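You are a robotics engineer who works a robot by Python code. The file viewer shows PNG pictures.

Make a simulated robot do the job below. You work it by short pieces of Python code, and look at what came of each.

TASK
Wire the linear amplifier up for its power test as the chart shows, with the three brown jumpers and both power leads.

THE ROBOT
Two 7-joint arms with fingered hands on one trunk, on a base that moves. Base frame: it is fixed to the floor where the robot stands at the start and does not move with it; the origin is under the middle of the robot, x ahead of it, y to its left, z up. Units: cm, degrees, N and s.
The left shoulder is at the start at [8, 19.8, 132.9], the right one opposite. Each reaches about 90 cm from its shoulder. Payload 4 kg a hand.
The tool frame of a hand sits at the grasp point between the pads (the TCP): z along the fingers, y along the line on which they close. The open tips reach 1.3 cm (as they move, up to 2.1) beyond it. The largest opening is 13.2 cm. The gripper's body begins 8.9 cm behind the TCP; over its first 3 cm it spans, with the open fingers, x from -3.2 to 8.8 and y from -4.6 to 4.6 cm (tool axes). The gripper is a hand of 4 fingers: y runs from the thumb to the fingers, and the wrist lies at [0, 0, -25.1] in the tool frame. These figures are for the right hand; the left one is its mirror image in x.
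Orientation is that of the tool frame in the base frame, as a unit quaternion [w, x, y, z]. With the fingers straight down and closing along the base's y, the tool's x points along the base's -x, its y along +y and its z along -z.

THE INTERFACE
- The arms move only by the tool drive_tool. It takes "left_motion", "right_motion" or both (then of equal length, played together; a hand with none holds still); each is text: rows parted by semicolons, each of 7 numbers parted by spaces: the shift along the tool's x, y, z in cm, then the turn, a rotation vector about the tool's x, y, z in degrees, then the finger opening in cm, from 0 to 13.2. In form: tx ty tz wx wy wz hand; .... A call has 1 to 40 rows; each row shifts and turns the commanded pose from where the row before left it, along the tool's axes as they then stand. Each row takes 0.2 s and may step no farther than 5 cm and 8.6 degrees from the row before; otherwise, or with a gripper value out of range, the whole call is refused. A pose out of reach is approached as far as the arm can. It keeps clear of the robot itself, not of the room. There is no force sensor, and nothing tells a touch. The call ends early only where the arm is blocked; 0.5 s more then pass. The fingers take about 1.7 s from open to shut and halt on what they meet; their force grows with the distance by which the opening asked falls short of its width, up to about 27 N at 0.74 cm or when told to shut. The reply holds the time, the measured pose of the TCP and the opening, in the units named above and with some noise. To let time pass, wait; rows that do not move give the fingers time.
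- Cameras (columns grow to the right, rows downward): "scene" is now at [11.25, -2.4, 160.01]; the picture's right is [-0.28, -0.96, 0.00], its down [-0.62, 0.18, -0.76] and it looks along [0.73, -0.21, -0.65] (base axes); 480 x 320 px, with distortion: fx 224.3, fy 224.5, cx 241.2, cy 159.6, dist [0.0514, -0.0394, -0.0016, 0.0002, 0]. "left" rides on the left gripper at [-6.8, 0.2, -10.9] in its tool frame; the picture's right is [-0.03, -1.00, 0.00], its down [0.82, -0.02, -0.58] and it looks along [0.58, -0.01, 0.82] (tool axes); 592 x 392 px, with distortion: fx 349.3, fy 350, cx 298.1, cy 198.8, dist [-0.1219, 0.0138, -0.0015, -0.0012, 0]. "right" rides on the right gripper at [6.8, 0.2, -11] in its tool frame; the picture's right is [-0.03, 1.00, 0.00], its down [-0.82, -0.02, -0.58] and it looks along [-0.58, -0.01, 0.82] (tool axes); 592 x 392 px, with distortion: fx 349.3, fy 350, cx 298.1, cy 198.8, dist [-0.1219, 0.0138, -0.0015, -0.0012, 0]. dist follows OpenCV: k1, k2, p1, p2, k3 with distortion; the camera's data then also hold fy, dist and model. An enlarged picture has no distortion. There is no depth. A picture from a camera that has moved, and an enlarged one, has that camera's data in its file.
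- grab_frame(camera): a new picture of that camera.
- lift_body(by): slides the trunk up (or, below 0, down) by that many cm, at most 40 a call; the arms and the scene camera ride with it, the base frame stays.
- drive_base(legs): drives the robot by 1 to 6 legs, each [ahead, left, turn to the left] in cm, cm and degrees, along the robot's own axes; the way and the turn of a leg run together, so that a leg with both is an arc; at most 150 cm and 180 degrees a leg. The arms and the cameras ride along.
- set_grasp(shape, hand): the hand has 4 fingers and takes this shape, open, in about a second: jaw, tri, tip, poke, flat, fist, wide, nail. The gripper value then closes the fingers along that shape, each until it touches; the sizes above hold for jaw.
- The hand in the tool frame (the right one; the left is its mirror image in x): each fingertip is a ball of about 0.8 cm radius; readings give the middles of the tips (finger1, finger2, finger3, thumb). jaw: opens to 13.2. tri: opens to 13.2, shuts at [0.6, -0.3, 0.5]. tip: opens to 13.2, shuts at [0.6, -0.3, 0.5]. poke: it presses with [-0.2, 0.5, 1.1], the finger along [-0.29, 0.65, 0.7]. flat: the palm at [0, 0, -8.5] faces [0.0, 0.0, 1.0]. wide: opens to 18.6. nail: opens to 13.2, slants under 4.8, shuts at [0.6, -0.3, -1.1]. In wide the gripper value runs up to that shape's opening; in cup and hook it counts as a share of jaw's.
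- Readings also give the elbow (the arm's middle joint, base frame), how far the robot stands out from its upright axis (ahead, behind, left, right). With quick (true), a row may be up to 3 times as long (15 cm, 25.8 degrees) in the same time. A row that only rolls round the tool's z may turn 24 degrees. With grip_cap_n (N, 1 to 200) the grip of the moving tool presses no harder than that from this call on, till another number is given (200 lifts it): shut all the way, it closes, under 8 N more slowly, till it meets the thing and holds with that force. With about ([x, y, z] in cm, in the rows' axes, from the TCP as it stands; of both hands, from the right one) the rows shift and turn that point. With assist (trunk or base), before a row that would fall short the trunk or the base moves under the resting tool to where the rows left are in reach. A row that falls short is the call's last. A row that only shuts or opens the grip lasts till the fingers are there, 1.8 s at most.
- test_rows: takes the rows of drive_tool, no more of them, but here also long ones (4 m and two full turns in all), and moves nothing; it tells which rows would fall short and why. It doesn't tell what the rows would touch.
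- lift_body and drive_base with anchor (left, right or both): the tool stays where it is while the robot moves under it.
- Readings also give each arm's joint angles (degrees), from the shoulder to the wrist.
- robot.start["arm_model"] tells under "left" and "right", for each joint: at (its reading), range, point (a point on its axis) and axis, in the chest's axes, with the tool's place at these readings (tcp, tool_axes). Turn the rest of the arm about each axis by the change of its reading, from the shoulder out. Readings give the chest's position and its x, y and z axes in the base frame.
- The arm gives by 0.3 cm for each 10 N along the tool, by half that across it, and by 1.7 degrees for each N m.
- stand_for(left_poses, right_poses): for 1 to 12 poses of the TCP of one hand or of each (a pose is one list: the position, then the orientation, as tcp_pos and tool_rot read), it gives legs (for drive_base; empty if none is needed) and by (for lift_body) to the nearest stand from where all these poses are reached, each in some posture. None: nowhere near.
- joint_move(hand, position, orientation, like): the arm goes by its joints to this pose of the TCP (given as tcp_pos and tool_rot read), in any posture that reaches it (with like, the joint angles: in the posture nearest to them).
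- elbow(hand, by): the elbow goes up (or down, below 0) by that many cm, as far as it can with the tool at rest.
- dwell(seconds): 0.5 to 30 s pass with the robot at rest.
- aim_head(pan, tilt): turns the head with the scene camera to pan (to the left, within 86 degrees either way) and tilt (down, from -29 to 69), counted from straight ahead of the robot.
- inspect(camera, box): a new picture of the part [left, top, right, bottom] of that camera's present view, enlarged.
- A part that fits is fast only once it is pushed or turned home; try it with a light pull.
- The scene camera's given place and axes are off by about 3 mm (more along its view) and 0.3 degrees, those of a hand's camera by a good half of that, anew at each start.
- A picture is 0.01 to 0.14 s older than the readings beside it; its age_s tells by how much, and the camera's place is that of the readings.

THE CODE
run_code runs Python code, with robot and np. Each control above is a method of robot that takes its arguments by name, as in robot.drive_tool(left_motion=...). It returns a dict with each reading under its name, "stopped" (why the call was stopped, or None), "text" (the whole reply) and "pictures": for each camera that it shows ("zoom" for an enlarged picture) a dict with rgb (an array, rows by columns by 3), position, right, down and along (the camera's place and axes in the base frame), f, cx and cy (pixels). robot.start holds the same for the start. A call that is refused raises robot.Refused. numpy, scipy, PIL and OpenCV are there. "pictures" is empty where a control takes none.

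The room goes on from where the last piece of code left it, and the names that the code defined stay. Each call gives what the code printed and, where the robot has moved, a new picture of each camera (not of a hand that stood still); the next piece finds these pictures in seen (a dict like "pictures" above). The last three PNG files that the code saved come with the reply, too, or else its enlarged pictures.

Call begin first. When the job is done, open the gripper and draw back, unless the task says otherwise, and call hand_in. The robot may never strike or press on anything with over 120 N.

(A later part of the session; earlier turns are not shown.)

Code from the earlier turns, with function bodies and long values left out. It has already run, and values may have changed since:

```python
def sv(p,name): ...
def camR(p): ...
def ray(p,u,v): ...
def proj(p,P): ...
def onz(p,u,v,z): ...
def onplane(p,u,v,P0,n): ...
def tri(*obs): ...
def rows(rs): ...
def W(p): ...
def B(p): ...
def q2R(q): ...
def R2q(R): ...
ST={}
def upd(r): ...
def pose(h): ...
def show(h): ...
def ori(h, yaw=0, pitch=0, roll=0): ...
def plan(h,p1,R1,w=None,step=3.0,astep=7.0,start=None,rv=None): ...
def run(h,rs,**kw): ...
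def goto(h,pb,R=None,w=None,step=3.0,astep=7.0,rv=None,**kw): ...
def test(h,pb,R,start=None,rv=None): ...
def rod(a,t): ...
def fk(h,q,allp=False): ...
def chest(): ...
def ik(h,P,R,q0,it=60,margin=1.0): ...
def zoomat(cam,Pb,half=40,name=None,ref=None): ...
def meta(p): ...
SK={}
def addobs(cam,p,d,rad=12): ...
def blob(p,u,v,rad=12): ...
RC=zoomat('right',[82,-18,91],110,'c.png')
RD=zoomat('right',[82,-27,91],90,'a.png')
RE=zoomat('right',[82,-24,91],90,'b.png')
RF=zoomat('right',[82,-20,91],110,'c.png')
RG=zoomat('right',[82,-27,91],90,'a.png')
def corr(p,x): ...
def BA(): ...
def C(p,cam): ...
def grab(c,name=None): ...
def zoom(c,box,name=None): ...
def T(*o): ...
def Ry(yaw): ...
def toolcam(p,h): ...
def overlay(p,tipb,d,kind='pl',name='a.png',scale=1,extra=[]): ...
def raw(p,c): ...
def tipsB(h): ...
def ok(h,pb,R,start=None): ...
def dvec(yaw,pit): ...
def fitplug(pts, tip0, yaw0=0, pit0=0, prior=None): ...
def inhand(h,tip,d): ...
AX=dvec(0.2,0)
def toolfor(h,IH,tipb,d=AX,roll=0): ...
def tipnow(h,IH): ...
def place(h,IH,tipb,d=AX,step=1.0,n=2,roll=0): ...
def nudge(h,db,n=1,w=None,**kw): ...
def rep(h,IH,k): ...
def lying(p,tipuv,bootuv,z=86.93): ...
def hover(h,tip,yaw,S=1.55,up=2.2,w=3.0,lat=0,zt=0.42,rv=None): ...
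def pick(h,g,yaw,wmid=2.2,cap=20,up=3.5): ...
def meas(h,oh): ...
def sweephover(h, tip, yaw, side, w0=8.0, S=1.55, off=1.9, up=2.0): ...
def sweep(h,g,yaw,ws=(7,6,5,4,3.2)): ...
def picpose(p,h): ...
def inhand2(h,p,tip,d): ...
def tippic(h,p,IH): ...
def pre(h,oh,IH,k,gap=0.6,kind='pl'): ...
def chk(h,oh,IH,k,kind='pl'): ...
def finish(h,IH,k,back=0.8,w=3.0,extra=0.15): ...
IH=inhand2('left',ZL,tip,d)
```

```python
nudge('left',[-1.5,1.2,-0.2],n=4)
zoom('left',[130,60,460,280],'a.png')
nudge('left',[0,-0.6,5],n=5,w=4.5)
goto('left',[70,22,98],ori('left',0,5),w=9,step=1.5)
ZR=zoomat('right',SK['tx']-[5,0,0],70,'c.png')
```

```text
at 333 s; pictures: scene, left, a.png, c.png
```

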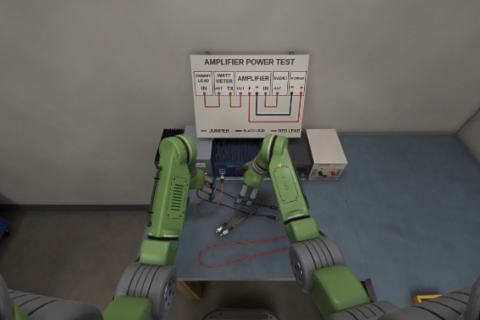

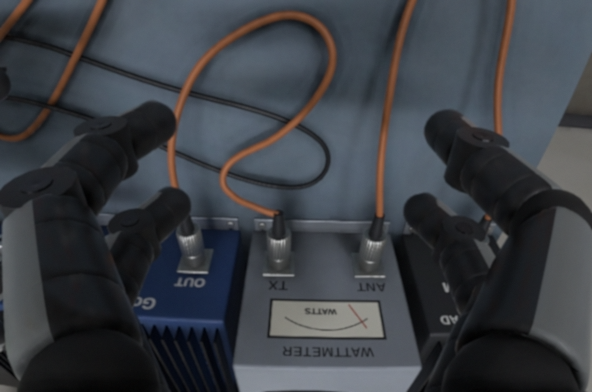

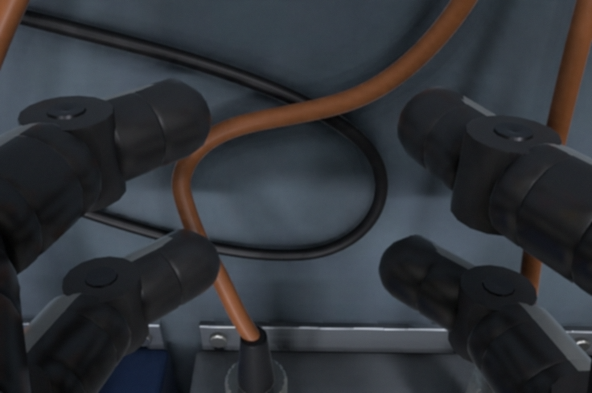

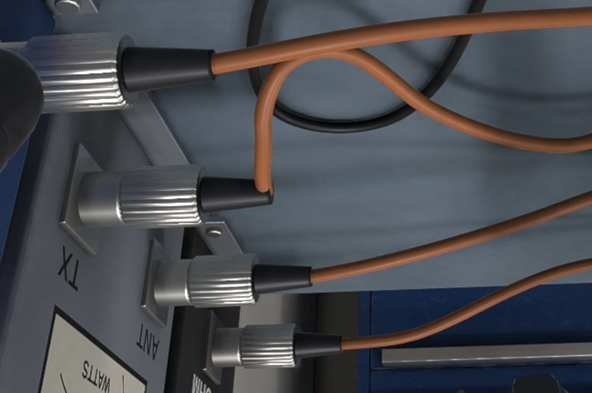

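```python
goto('left',[67,33,100],ori('left',0,0),step=1.5)
goto('right',[64,4,98],ori('right',110,0),step=2,astep=6)
goto('right',[63,6,97],ori('right',145,-10),step=2,astep=6,w=11)
show('right')
ZR=zoomat('right',[60,12,87],70,'a.png')
```

```text
right B pos [63.11  6.01 97.06] x [ 0.81 -0.56  0.17] z [ 0.14 -0.1  -0.99] w 10.99 j [-35.4, -21.3, 64.9, 64.8, 121.4, 132.8, -71.3] t 338.7
at 339 s; pictures: scene, right, left, a.png
```

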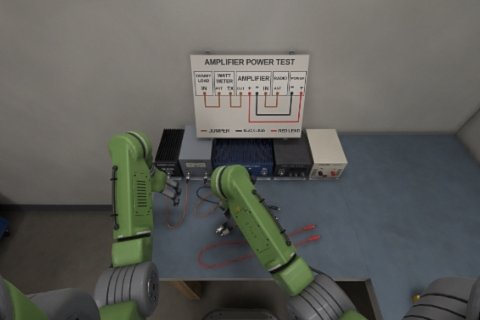

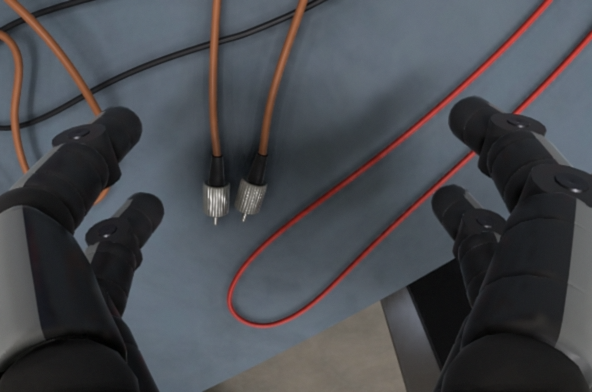

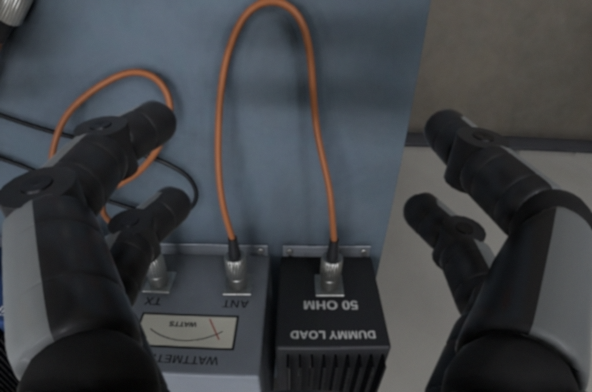

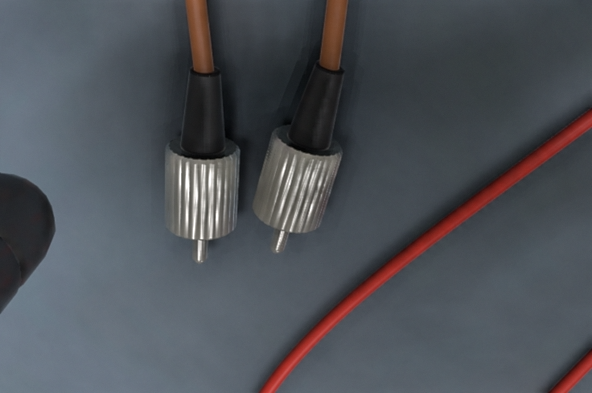

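```python
c1,y1=lying(ZR,(200,263),(204,71));c2,y2=lying(ZR,(276,253),(330,66))
mid=((c1-Ry(y1)*5.0)+(c2-Ry(y2)*5.0))/2;yaw=(y1+y2)/2
print(np.linalg.norm((c1-Ry(y1)*5.0)-(c2-Ry(y2)*5.0)))
R=ori('right',yaw,0,12)
run('right',[[0,0,0,0,0,0,13.2]])
ft=np.array(ST['right_fingertips']);print(ft)
# front finger on the -n side
cand=[f for f in ft if f[0]<0 and B(R@f)@Ry(yaw+90)<0][0];print(cand)
g=mid+[0,0,0.0]-B(R@cand)
goto('right',g+[0,0,2.5],R,step=1.5,astep=5);goto('right',g+[0,0,2.2],R)
print(tipsB('right'),mid);show('right')
P=grab('right');print(proj(P,W(mid)))
```

```text
tip [60.   15.43 86.93] len 5.35980833493262 yaw 136.9603215704831
tip [59.04 13.61 86.93] len 5.401879661218302 yaw 126.06552359992241
2.961968636533607
[[ 1.77  7.35  0.54]
 [-1.82  7.31  0.47]
 [-1.87 -7.45  0.5 ]
 [ 1.76 -7.35  0.6 ]]
[-1.87 -7.45  0.5 ]
[[54.29 -1.7  92.04]
 [52.    1.01 92.01]
 [62.75 10.73 89.02]
 [65.08  7.94 88.93]] [62.82 10.79 86.93]
right B pos [58.64  4.55 91.07] x [ 0.67 -0.75 -0.  ] z [-0.16 -0.14 -0.98] w 13.18 j [-32.2, -15.6, 59.2, 54.3, 122.8, 141.7, -65.1] t 341.5
[128.83 187.77]
at 341 s; pictures: scene, right
```

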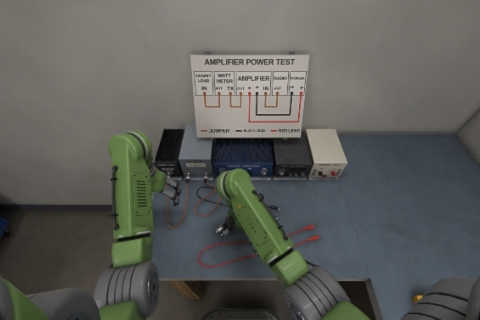

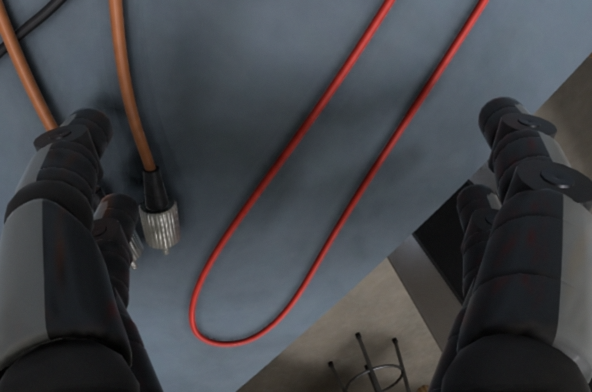

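```python
nudge('right',[0,0,-2.05],n=4);print(tipsB('right'))
nudge('right',Ry(yaw+90)*3.8,n=8)
nudge('right',-Ry(yaw+90)*0.4)
nudge('right',[0,0,4],n=4)
goto('right',c1-Ry(y1)*4+[0,0,5.5],ori('right',y1),w=7,step=2,astep=5)
ZR=zoom('right',[130,40,460,260],'a.png')
```

```text
[[54.39 -1.75 89.87]
 [52.11  0.95 89.84]
 [62.86 10.67 86.85]
 [65.19  7.89 86.76]]
at 349 s; pictures: scene, right, a.png
```

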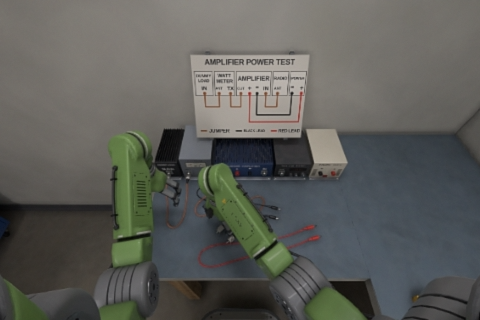

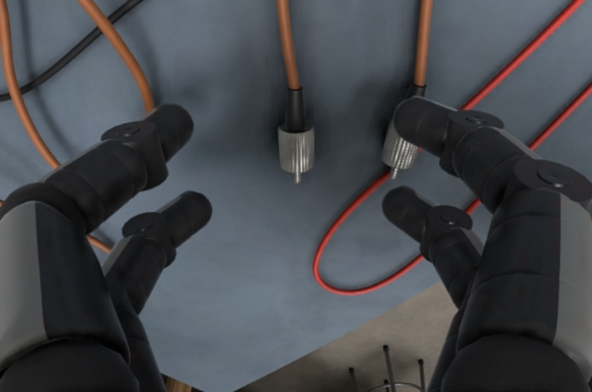

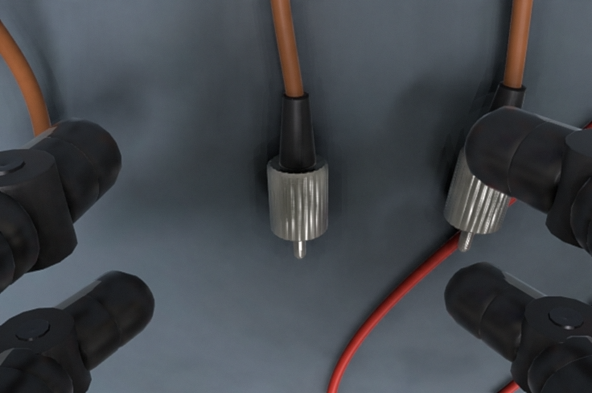

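```python
tip,yaw=lying(ZR,(300,258),(295,95))
g=hover('right',tip,yaw,S=1.65,w=2.8)
zoom('right',[180,70,420,230],'a.png')
pick('right',g,yaw,up=5)
ZR=zoom('right',[200,115,395,245],'b.png')
```

```text
tip [60.04 15.55 86.93] len 5.3651049957818255 yaw 136.8594341246807
grip [ 0.03 -0.15  0.31] 0.46 [[1.82, 1.12, 0.63], [-1.82, 1.63, 0.59], [-1.79, -1.59, 0.55], [1.81, -0.97, 0.54]]
lifted 0.55 [[1.83, 0.97, 0.5], [-1.83, 1.39, 0.52], [-1.8, -1.25, 0.4], [1.89, -0.77, 0.54]]
at 356 s; pictures: scene, right, a.png, b.png
```

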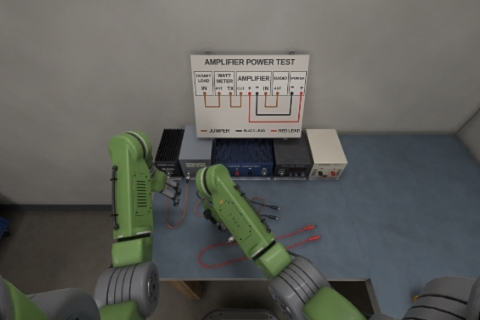

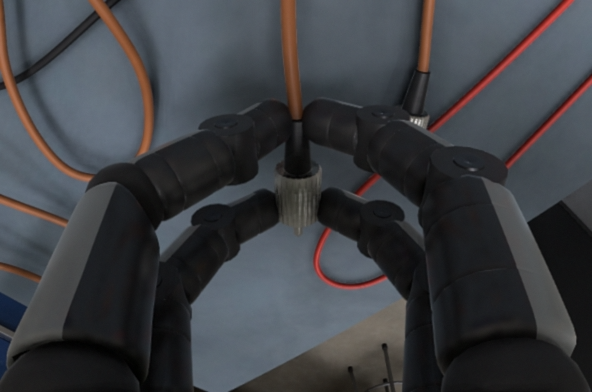

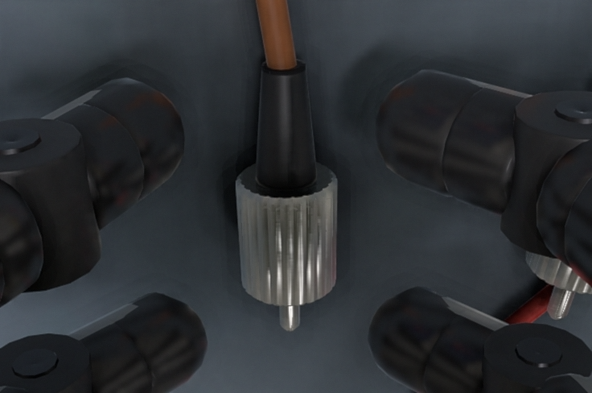

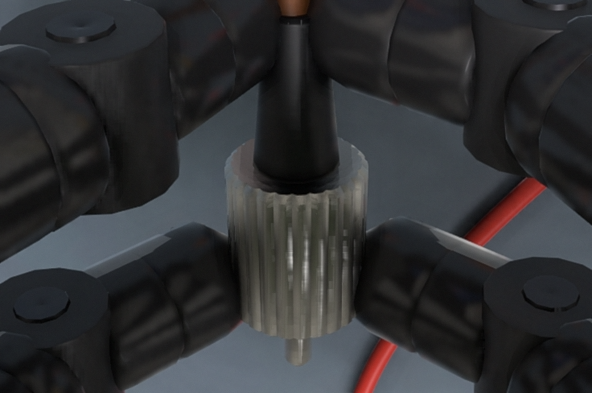

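```python
goto('right',[66,10,98],ori('right',95),step=1.5,astep=5)
goto('right',[71,3,100],ori('right',40),step=1.5,astep=5)
sv(grab('right'),'a.png')
goto('right',[73,-6,98],ori('right',0),step=1.5,astep=5)
show('right');print(ST['right_fingertips'])
ZS=zoomat('scene',[66,2,87],50,'b.png')
```

```text
right B pos [72.99 -6.09 98.05] x [-1. -0. -0.] z [ 0.  0. -1.] w 0.55 j [-9.7, 5.9, 36.2, 71.9, 117.7, 150.6, 37.5] t 363.4
[[1.83, 0.97, 0.5], [-1.83, 1.39, 0.52], [-1.8, -1.25, 0.4], [1.89, -0.77, 0.54]]
at 363 s; pictures: scene, right, a.png, b.png
```

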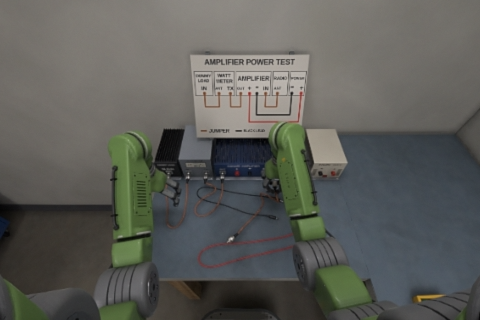

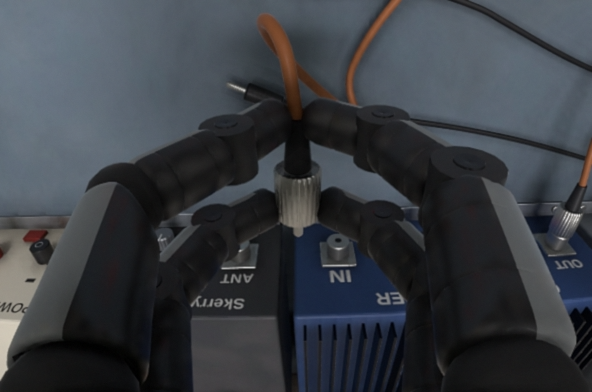

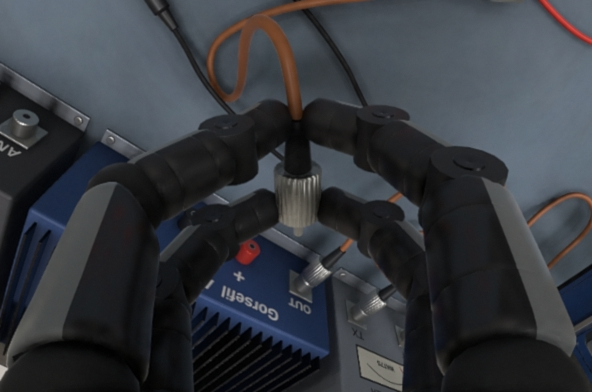

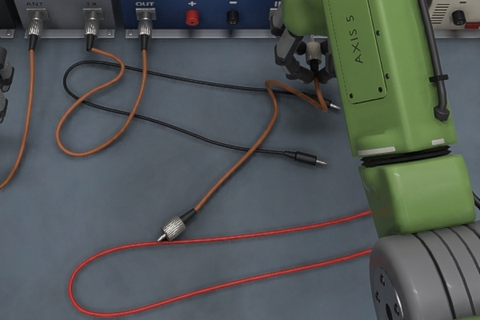

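```python
goto('right',[70,-10.4,92],ori('right',0),step=1.2,astep=5)
print(ok('left',[74,6,95],ori('left',-84,22)))
goto('left',[72,20,100],ori('left',-40,8),step=2,astep=6,w=11)
goto('left',[74.5,6,95],ori('left',-88,22),step=2,astep=6)
upd(robot.dwell(seconds=0.5))
show('left');show('right')
ZL,ZR=meas('right','left')
```

```text
every row is in reach
  off by [0.06 0.33 0.11] 0.23710618987257362
left B pos [74.54  6.34 95.12] x [ 0.04 -0.93  0.38] z [ 0.01 -0.38 -0.93] w 10.96 j [-12.7, 4.8, 42.6, 54.9, 161.7, 117.9, -21.7] t 370.5
right B pos [ 69.85 -10.3   92.18] x [-1. -0. -0.] z [ 0.  0. -1.] w 0.55 j [-4.5, 0.3, 28.3, 79.7, 127.2, 138.4, 41.8] t 370.5
at 371 s; pictures: scene, right, left, a.png, b.png
```

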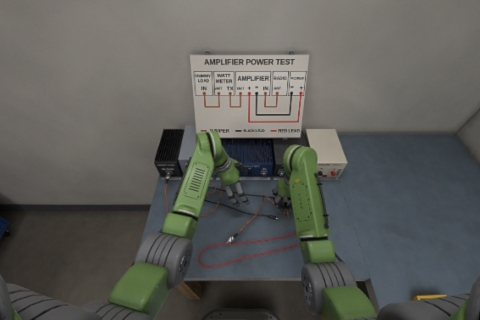

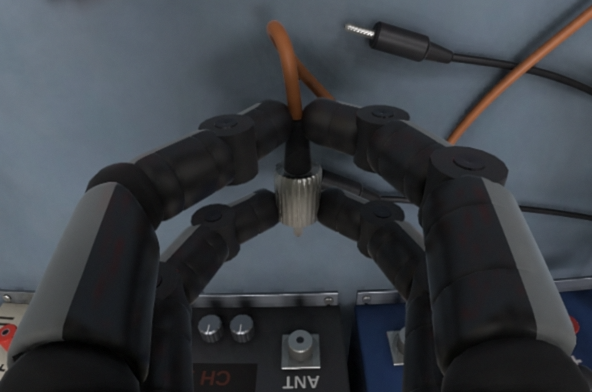

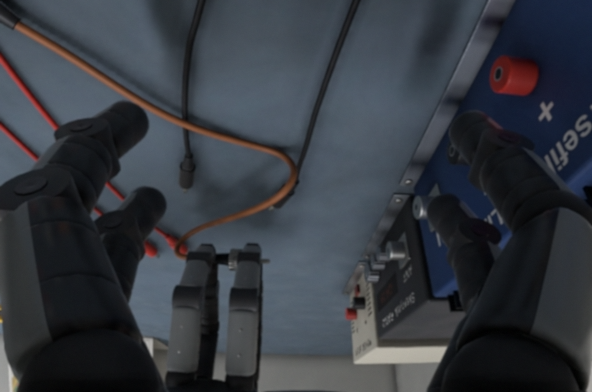

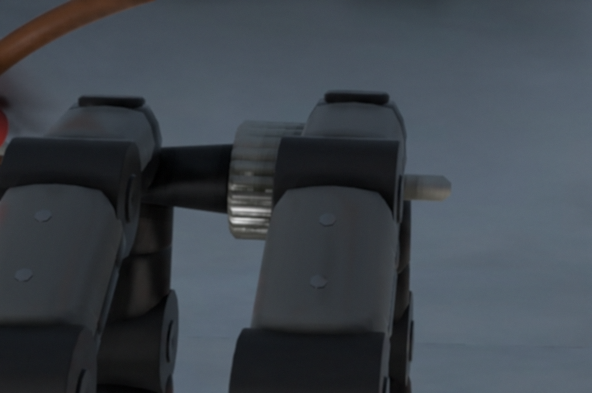

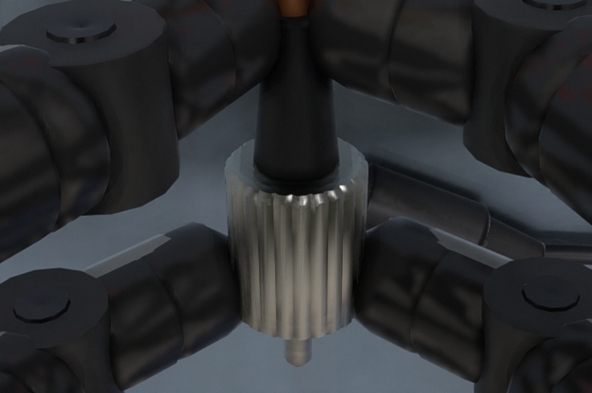

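```python
k,e=T((C(RF,'right'),436,159),(C(RC,'right'),368,170),(C(RE,'right'),535,266));print('knob',k,e,k-SK['rant'])
k,e=T((C(RD,'right'),264,153),(C(RG,'right'),214,153),(C(RE,'right'),146,113));print('switch',k,e)
tip,d=fitplug([(ZL,451,189,0),(ZL,160,176,None),(ZL,240,180,None),(ZR,298,357,0.1),(ZR,296,165,3.35),(ZR,294,5,None)],[73,-10.4,91.6])
IH=inhand2('right',ZR,tip,d);print(IH)
ZL,ZR=pre('right','left',IH,'rant',0.8)
```

```text
knob [ 83.83 -14.32  88.9 ] [0.08 0.11 0.13] [ 0.71 -3.89 -1.58]
switch [ 84.56 -28.79  87.86] [0.01 0.01 0.  ]
fit [ 73.14 -10.19  91.77  -1.02  -0.38] res [-0.04 -0.04 -0.01  0.01 -0.01  0.06 -0.01 -0.01  0.  ]
(array([-3.25,  0.03,  0.29]), array([-1.  , -0.02,  0.01]))
tip [ 82.41 -10.34  90.51] err [0.09 0.09 0.03] dir [0.05 0.08]
by picture [-0.83  0.03  0.02]
at 374 s; pictures: scene, right, b.png, a.png
```

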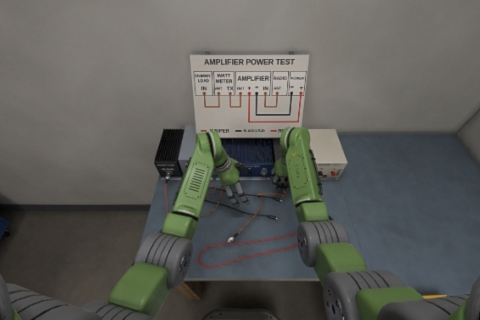

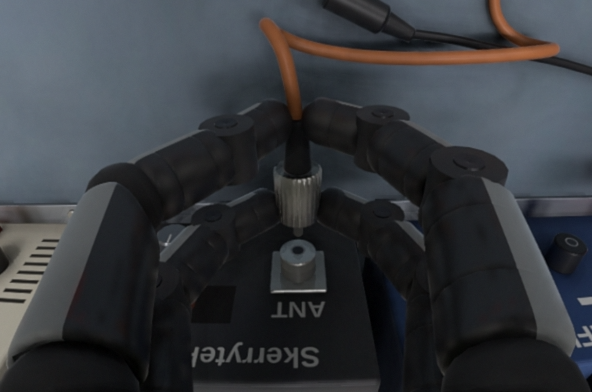

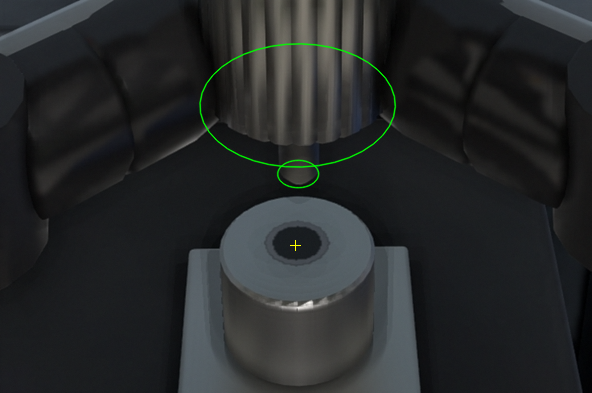

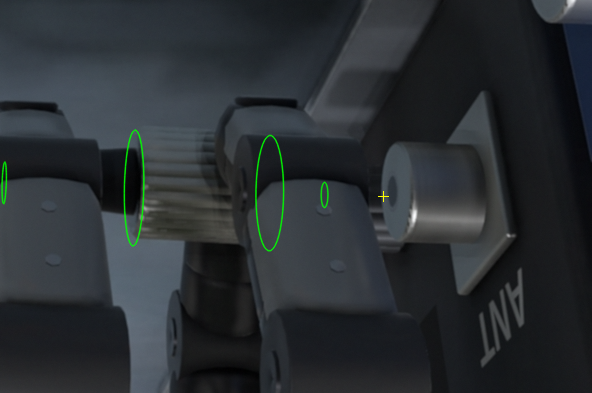

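```python
for i in range(4):
    nudge('right',AX*0.29);rep('right',IH,'rant')
ZR=zoomat('right',SK['rant']-[0.7,0,0],45,'a.png')
```

```text
tip-socket [-0.51  0.02 -0.07] dir [0.05 0.08] w 0.55
tip-socket [-0.18  0.04 -0.06] dir [ 0.05 -0.03] w 0.55
tip-socket [ 0.11 -0.05 -0.19] dir [ 0.05 -0.03] w 0.55
tip-socket [ 0.47  0.03 -0.01] dir [ 0.16 -0.15] w 0.55
at 376 s; pictures: scene, right, a.png
```

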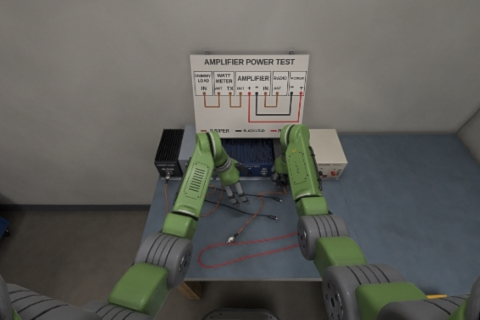

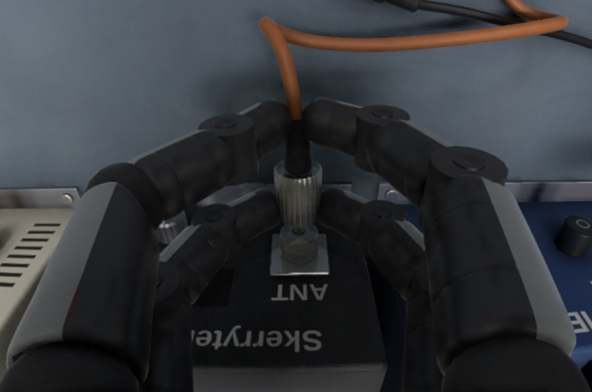

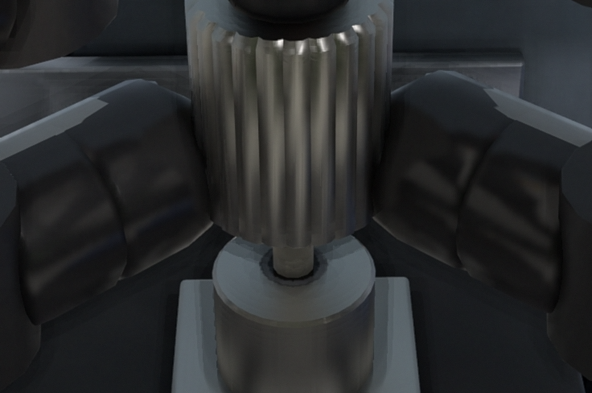

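```python
for i in range(6):
    nudge('right',AX*0.21);rep('right',IH,'rant')
ZR=zoomat('right',SK['rant']-[0.7,0,0],45,'a.png')
```

```text
tip-socket [0.54 0.11 0.02] dir [ 0.16 -0.02] w 0.55
tip-socket [ 0.63  0.07 -0.08] dir [ 0.05 -0.03] w 0.55
tip-socket [ 0.83  0.01 -0.05] dir [ 0.05 -0.15] w 0.55
tip-socket [ 0.87  0.03 -0.04] dir [ 0.05 -0.16] w 0.55
tip-socket [ 1.17  0.08 -0.03] dir [ 0.05 -0.15] w 0.55
tip-socket [ 1.24 -0.03 -0.08] dir [-0.19 -0.03] w 0.55
at 379 s; pictures: scene, right, a.png
```

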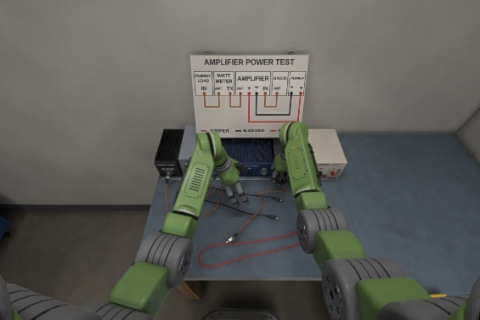

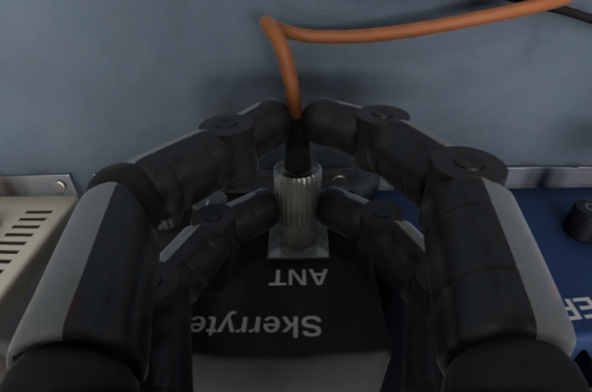

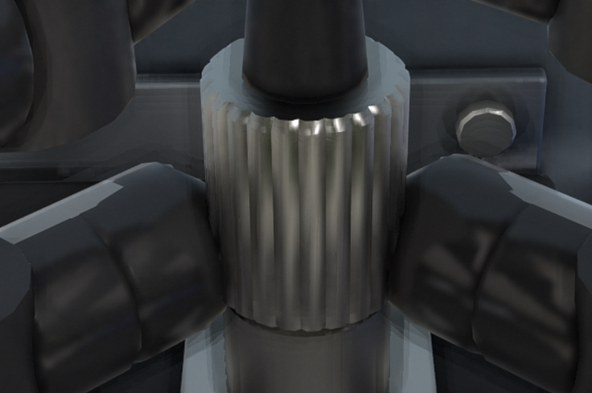

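```python
finish('right',IH,'rant',back=0.72,w=2.8)
goto('right',[70,-12,99],ori('right',0),step=1.5,w=9)
ZL=zoomat('left',SK['rant']-[1.5,0,0],40,'a.png')
goto('left',[72,20,100],ori('left',-40,8),step=2,astep=6,w=11)
goto('left',[68,33,100],ori('left',0,0),step=2,astep=6)
ZS=zoomat('scene',[64,4,87],50,'b.png')
```

```text
tip-socket [ 1.24 -0.04 -0.09] dir [-0.19 -0.15] w 0.55
tip-socket [ 1.19 -0.05 -0.05] dir [0.05 0.21] w 0.55
tip-socket [ 1.22 -0.04 -0.04] dir [-0.06 -0.03] w 2.86
at 392 s; pictures: scene, right, left, c.png, a.png, b.png
```

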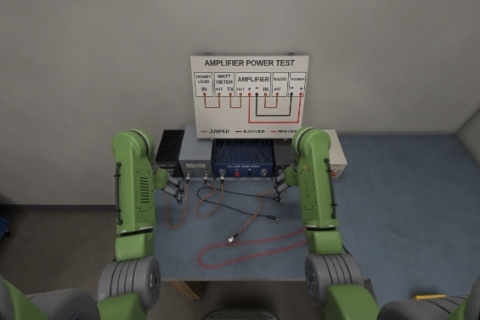

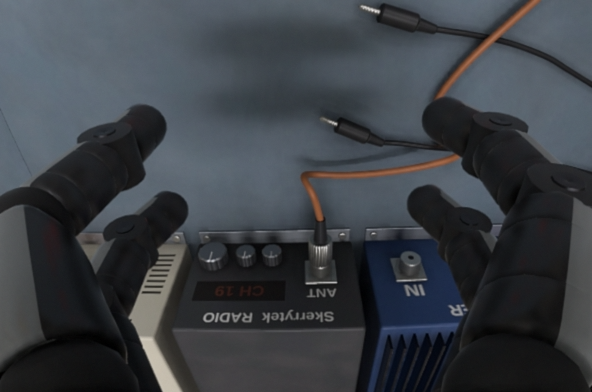

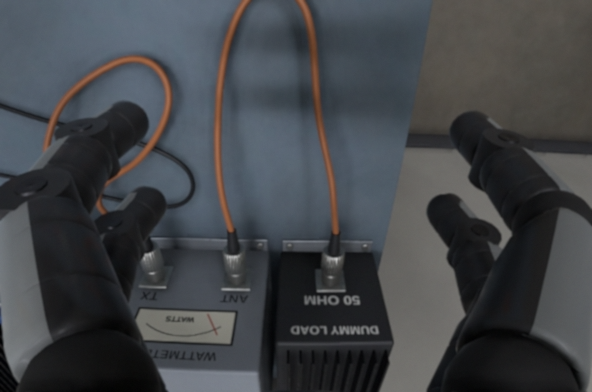

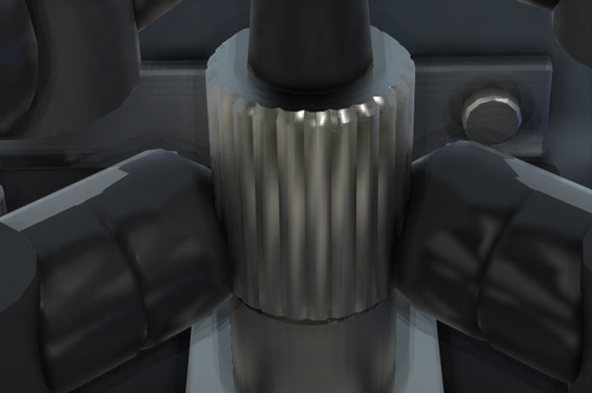

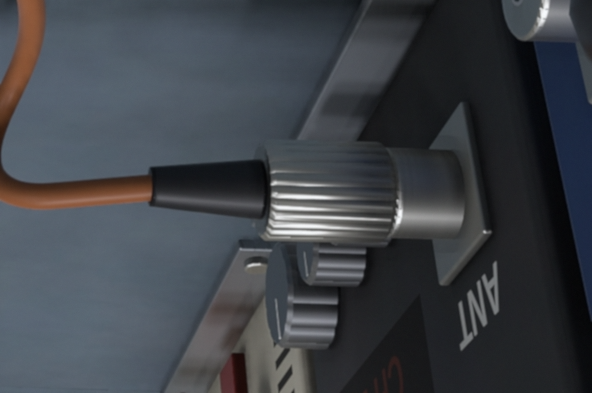

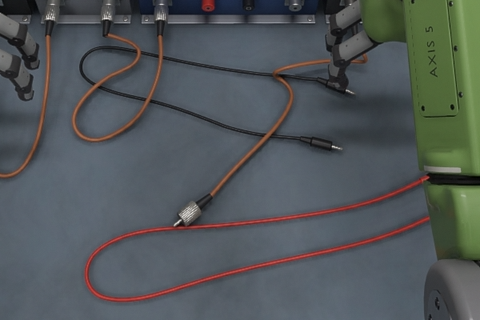

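```python
t,y=lying(ZS,(174,226),(211,196))
goto('right',[64,0,99],ori('right',70),step=2,astep=6)
goto('right',t-Ry(y)*4+[0,0,5.5],ori('right',y),w=7,step=2,astep=6)
show('right')
ZR=zoom('right',[160,60,430,240],'a.png')
```

```text
tip [56.63 11.37 86.93] len 5.213497478817897 yaw 129.6398966993476
right B pos [59.18  8.55 92.35] x [ 0.64 -0.77  0.  ] z [-0. -0. -1.] w 6.92 j [-35.7, -18.4, 53.6, 68.8, 132.2, 131.0, -51.4] t 396.9
at 397 s; pictures: scene, right, a.png
```

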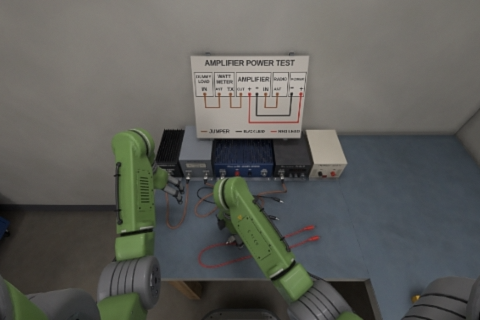

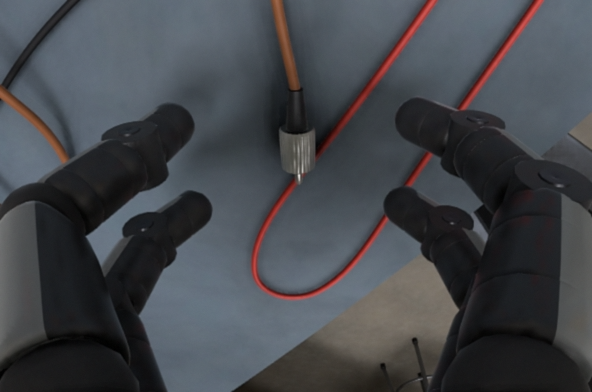

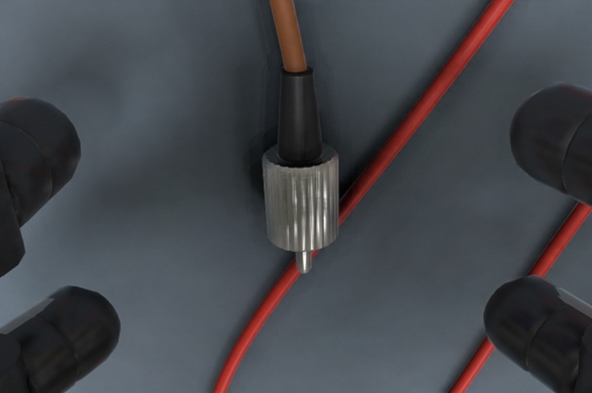

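```python
tip,yaw=lying(ZR,(305,273),(297,71))
g=hover('right',tip,yaw,S=1.6,w=3.0,lat=-0.3,zt=0.5)
pick('right',g,yaw,up=4)
ZR=zoom('right',[200,115,395,245],'b.png')
```

```text
tip [56.56 11.55 86.93] len 5.34912102754338 yaw 130.19496202831212
grip [-0.18 -0.04 -0.12] 0.68 [[1.74, 0.94, 0.42], [-1.8, 1.49, 0.48], [-1.83, -1.28, 0.47], [1.96, -0.83, 0.38]]
lifted 0.68 [[1.74, 0.94, 0.42], [-1.8, 1.49, 0.48], [-1.83, -1.28, 0.47], [1.96, -0.83, 0.38]]
at 404 s; pictures: scene, right, b.png
```

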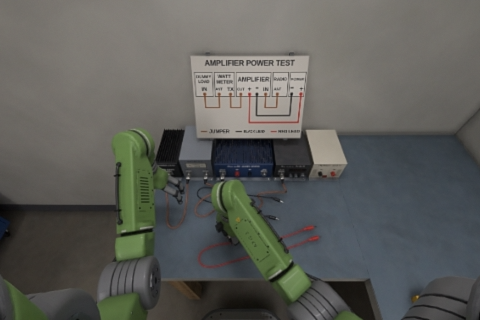

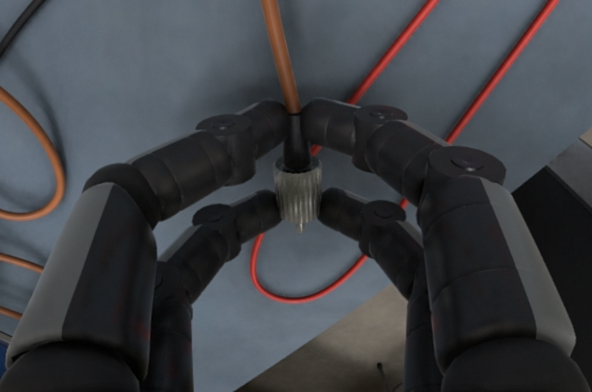

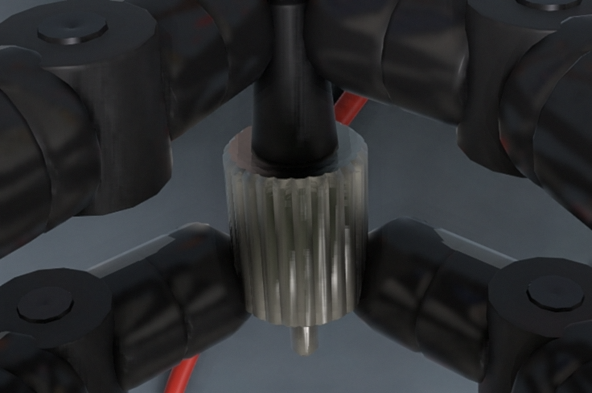

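```python
goto('right',[61,9,96],ori('right',100),step=1.5,astep=5)
goto('right',[65,5,98],ori('right',50),step=1.5,astep=5)
goto('right',[67,0,96],ori('right',0),step=1.5,astep=5)
goto('right',[69,-3.2,92],ori('right',0),step=1.2,astep=5)
goto('left',[72,22,100],ori('left',-40,8),step=2,astep=6,w=11)
goto('left',[74.5,13,96],ori('left',-88,22),step=2,astep=6)
upd(robot.dwell(seconds=0.5))
show('left');show('right');print(ST['right_fingertips'])
ZL,ZR=meas('right','left')
```

```text
off by [-0.16 -0.21  0.16] 0.398759250706116
  off by [-0.11 -0.18  0.24] 0.46025177344852103
left B pos [74.61 13.18 95.99] x [ 0.03 -0.93  0.37] z [ 0.01 -0.37 -0.93] w 10.96 j [-4.3, 3.0, 43.0, 58.1, 158.1, 125.5, -33.0] t 416.8
right B pos [68.89 -3.25 91.96] x [-1.    0.01 -0.  ] z [ 0.  0. -1.] w 0.68 j [-14.4, 1.0, 27.1, 79.8, 128.0, 137.4, 52.8] t 416.8
[[1.74, 0.94, 0.42], [-1.8, 1.49, 0.48], [-1.83, -1.28, 0.47], [1.96, -0.83, 0.38]]
at 417 s; pictures: scene, right, left, a.png, b.png
```

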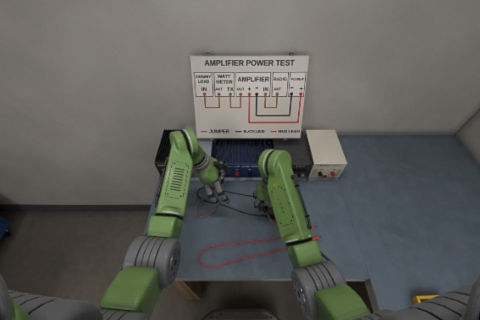

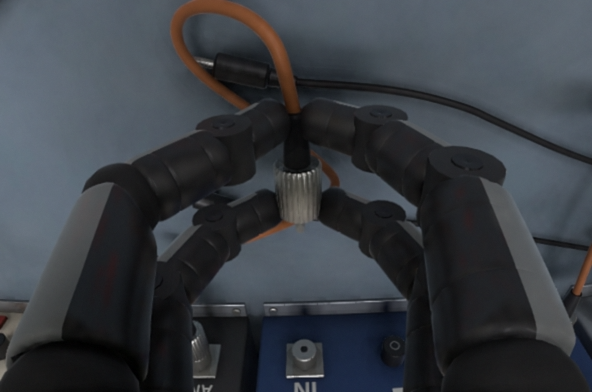

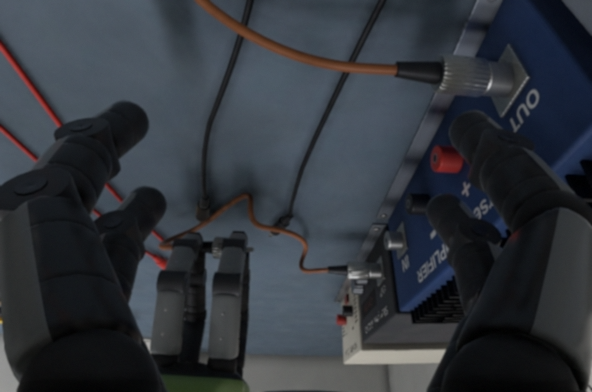

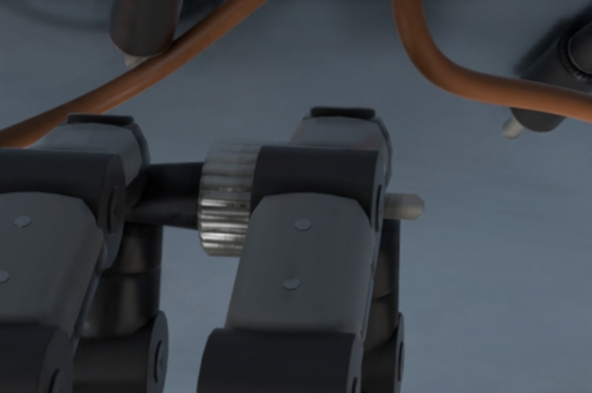

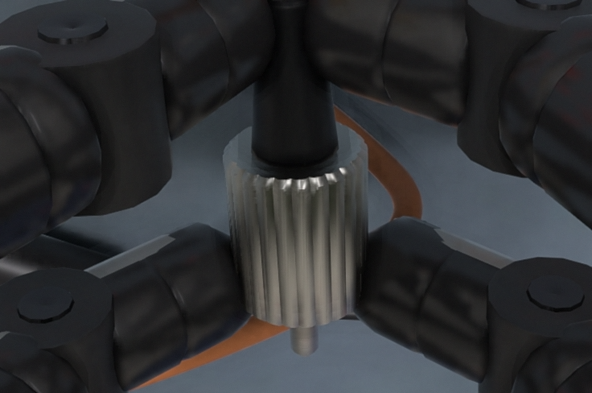

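```python
tip,d=fitplug([(ZL,425,207,0),(ZL,150,193,None),(ZL,215,198,None),(ZR,305,346,0.1),(ZR,296,152,3.35),(ZR,289,-5,None)],[72,-3.2,91.6])
IH=inhand2('right',ZR,tip,d);print(IH)
place('right',IH,SK['inn']+[-2.5,0,1.2],n=1)
ZL,ZR=pre('right','left',IH,'inn',0.7)
```

```text
fit [71.9  -3.04 91.89  0.53  0.45] res [ 0.07  0.   -0.04 -0.    0.01  0.03  0.   -0.09  0.01]
(array([-3.03,  0.16,  0.31]), array([-1.  ,  0.01, -0.01]))
tip [80.47 -3.21 91.78] err [0.03 0.01 0.04] dir [0.46 0.17]
tip [82.17 -3.23 90.62] err [-0.07 -0.01  0.08] dir [-0.01  0.12]
by picture [-0.62  0.12  0.05]
at 421 s; pictures: scene, right, b.png, a.png
```

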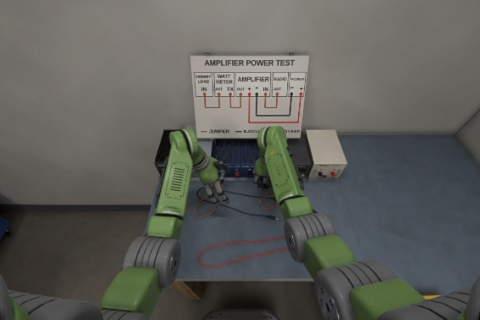

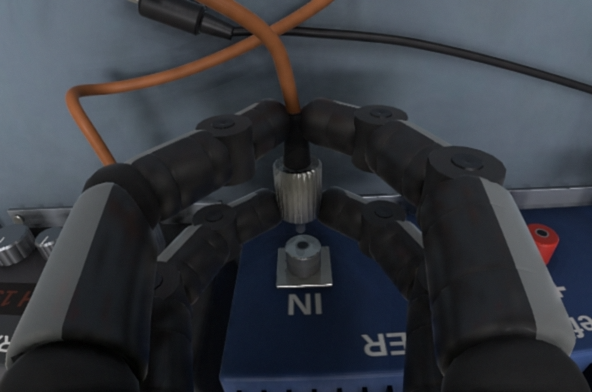

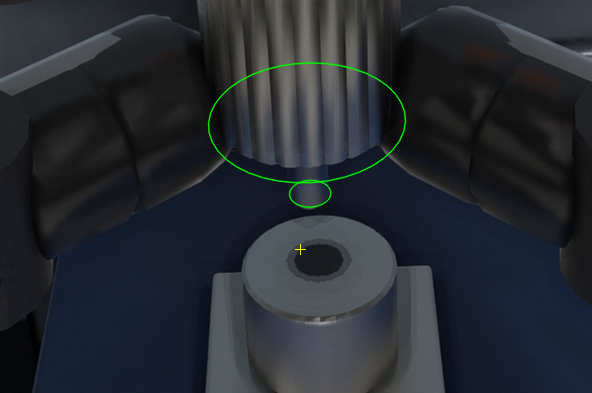

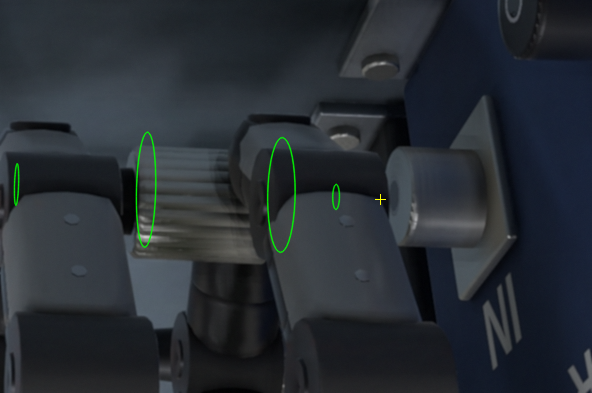

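```python
nudge('right',[0.35,0.05,-0.22]);upd(robot.dwell(seconds=0.5))
ZL,ZR=chk('right','left',IH,'inn')
```

```text
by picture [-0.43  0.08 -0.04]
at 422 s; pictures: scene, right, b.png, a.png
```

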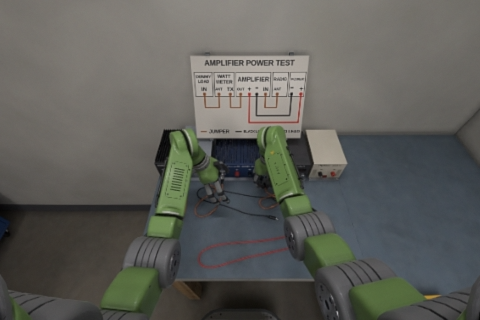

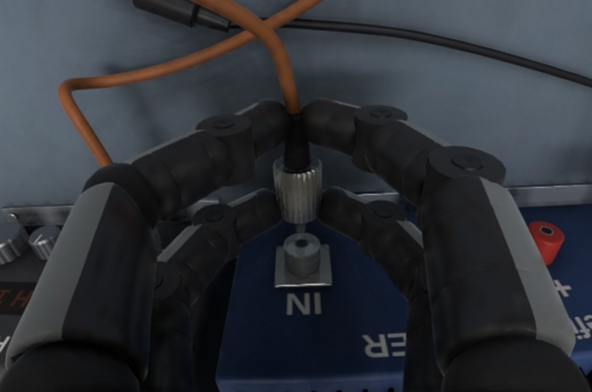

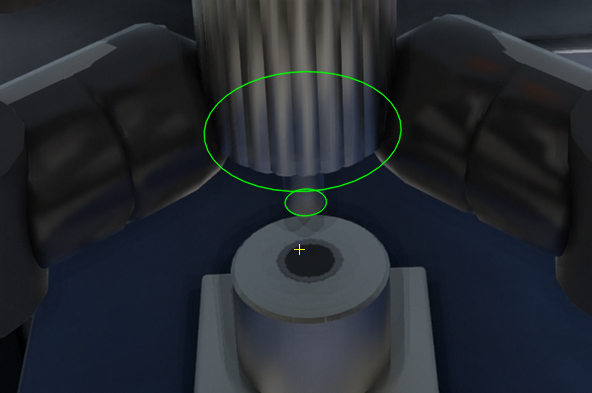

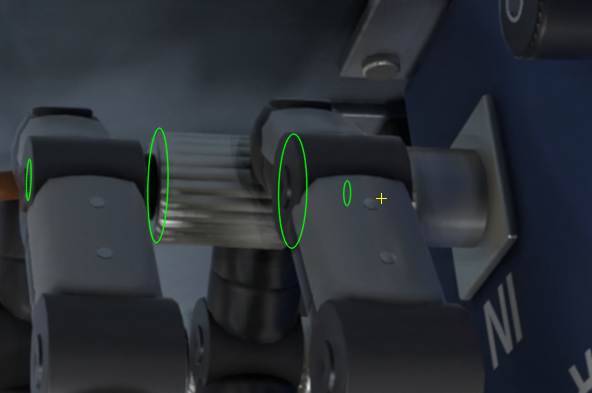

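```python
nudge('right',[0.3,0.02,0])
for i in range(2):
    nudge('right',AX*0.3);rep('right',IH,'inn')
ZR=zoomat('right',SK['inn']-[0.7,0,0],45,'a.png')
```

```text
tip-socket [ 0.31 -0.04 -0.2 ] dir [-0.01  0.11] w 0.68
tip-socket [ 0.42  0.06 -0.24] dir [-0.01 -0.1 ] w 0.68
at 424 s; pictures: scene, right, a.png
```

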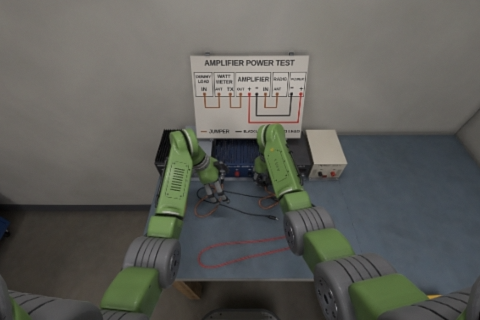

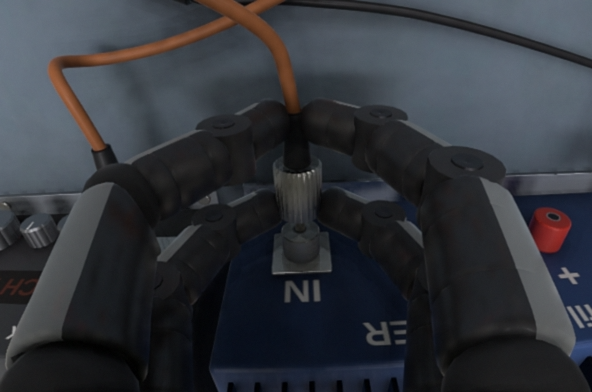

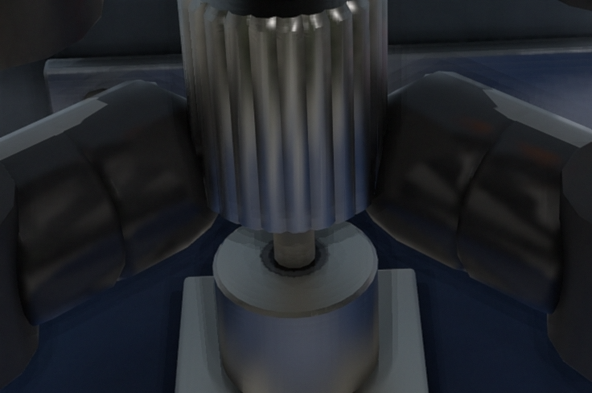

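```python
for i in range(6):
    nudge('right',AX*0.22);rep('right',IH,'inn')
ZR=zoomat('right',SK['inn']-[0.7,0,0],45,'a.png')
```

```text
tip-socket [ 0.62  0.1  -0.35] dir [-0.01 -0.1 ] w 0.68
tip-socket [ 0.69  0.05 -0.23] dir [-0.01 -0.1 ] w 0.67
tip-socket [ 0.83 -0.03 -0.12] dir [-0.01 -0.12] w 0.67
tip-socket [ 0.86 -0.03 -0.04] dir [-0.01 -0.34] w 0.67
tip-socket [ 1.05  0.09 -0.4 ] dir [-0.01 -0.34] w 0.7
tip-socket [ 1.48  0.12 -0.18] dir [-0.01 -0.34] w 0.7
at 427 s; pictures: scene, right, a.png
```

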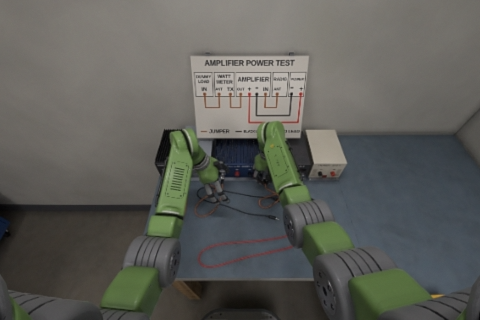

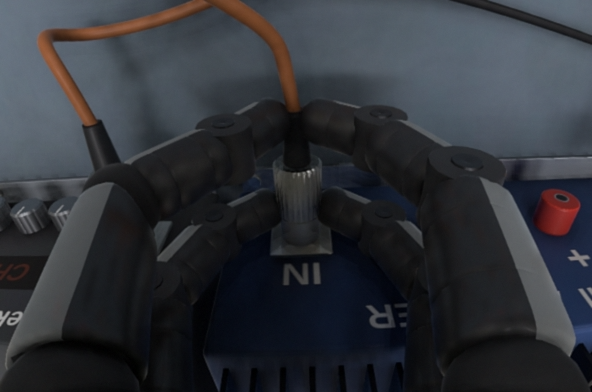

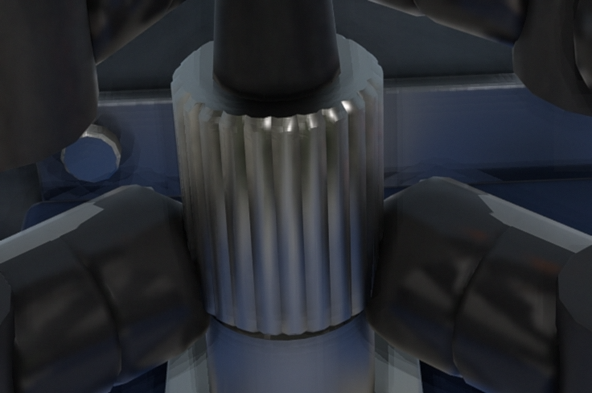

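```python
finish('right',IH,'inn',back=0.72,w=2.8,extra=0.2)
goto('right',[70,-8,100],ori('right',0),step=1.5,w=9)
goto('right',[66,-20,100],ori('right',0),step=2,w=9)
ZL=zoomat('left',SK['inn']-[1.5,0,0],40,'a.png')
goto('left',[72,22,100],ori('left',-40,8),step=2,astep=6,w=11)
goto('left',[68,33,100],ori('left',0,0),step=2,astep=6)
ZS=zoomat('scene',[68,0,87],55,'b.png')
```

```text
tip-socket [ 1.5   0.1  -0.18] dir [-0.01 -0.34] w 0.7
tip-socket [ 1.45  0.1  -0.13] dir [-0.01  0.1 ] w 0.64
tip-socket [ 1.58  0.09 -0.01] dir [-0.13  0.01] w 2.96
at 440 s; pictures: scene, right, left, c.png, a.png, b.png
```

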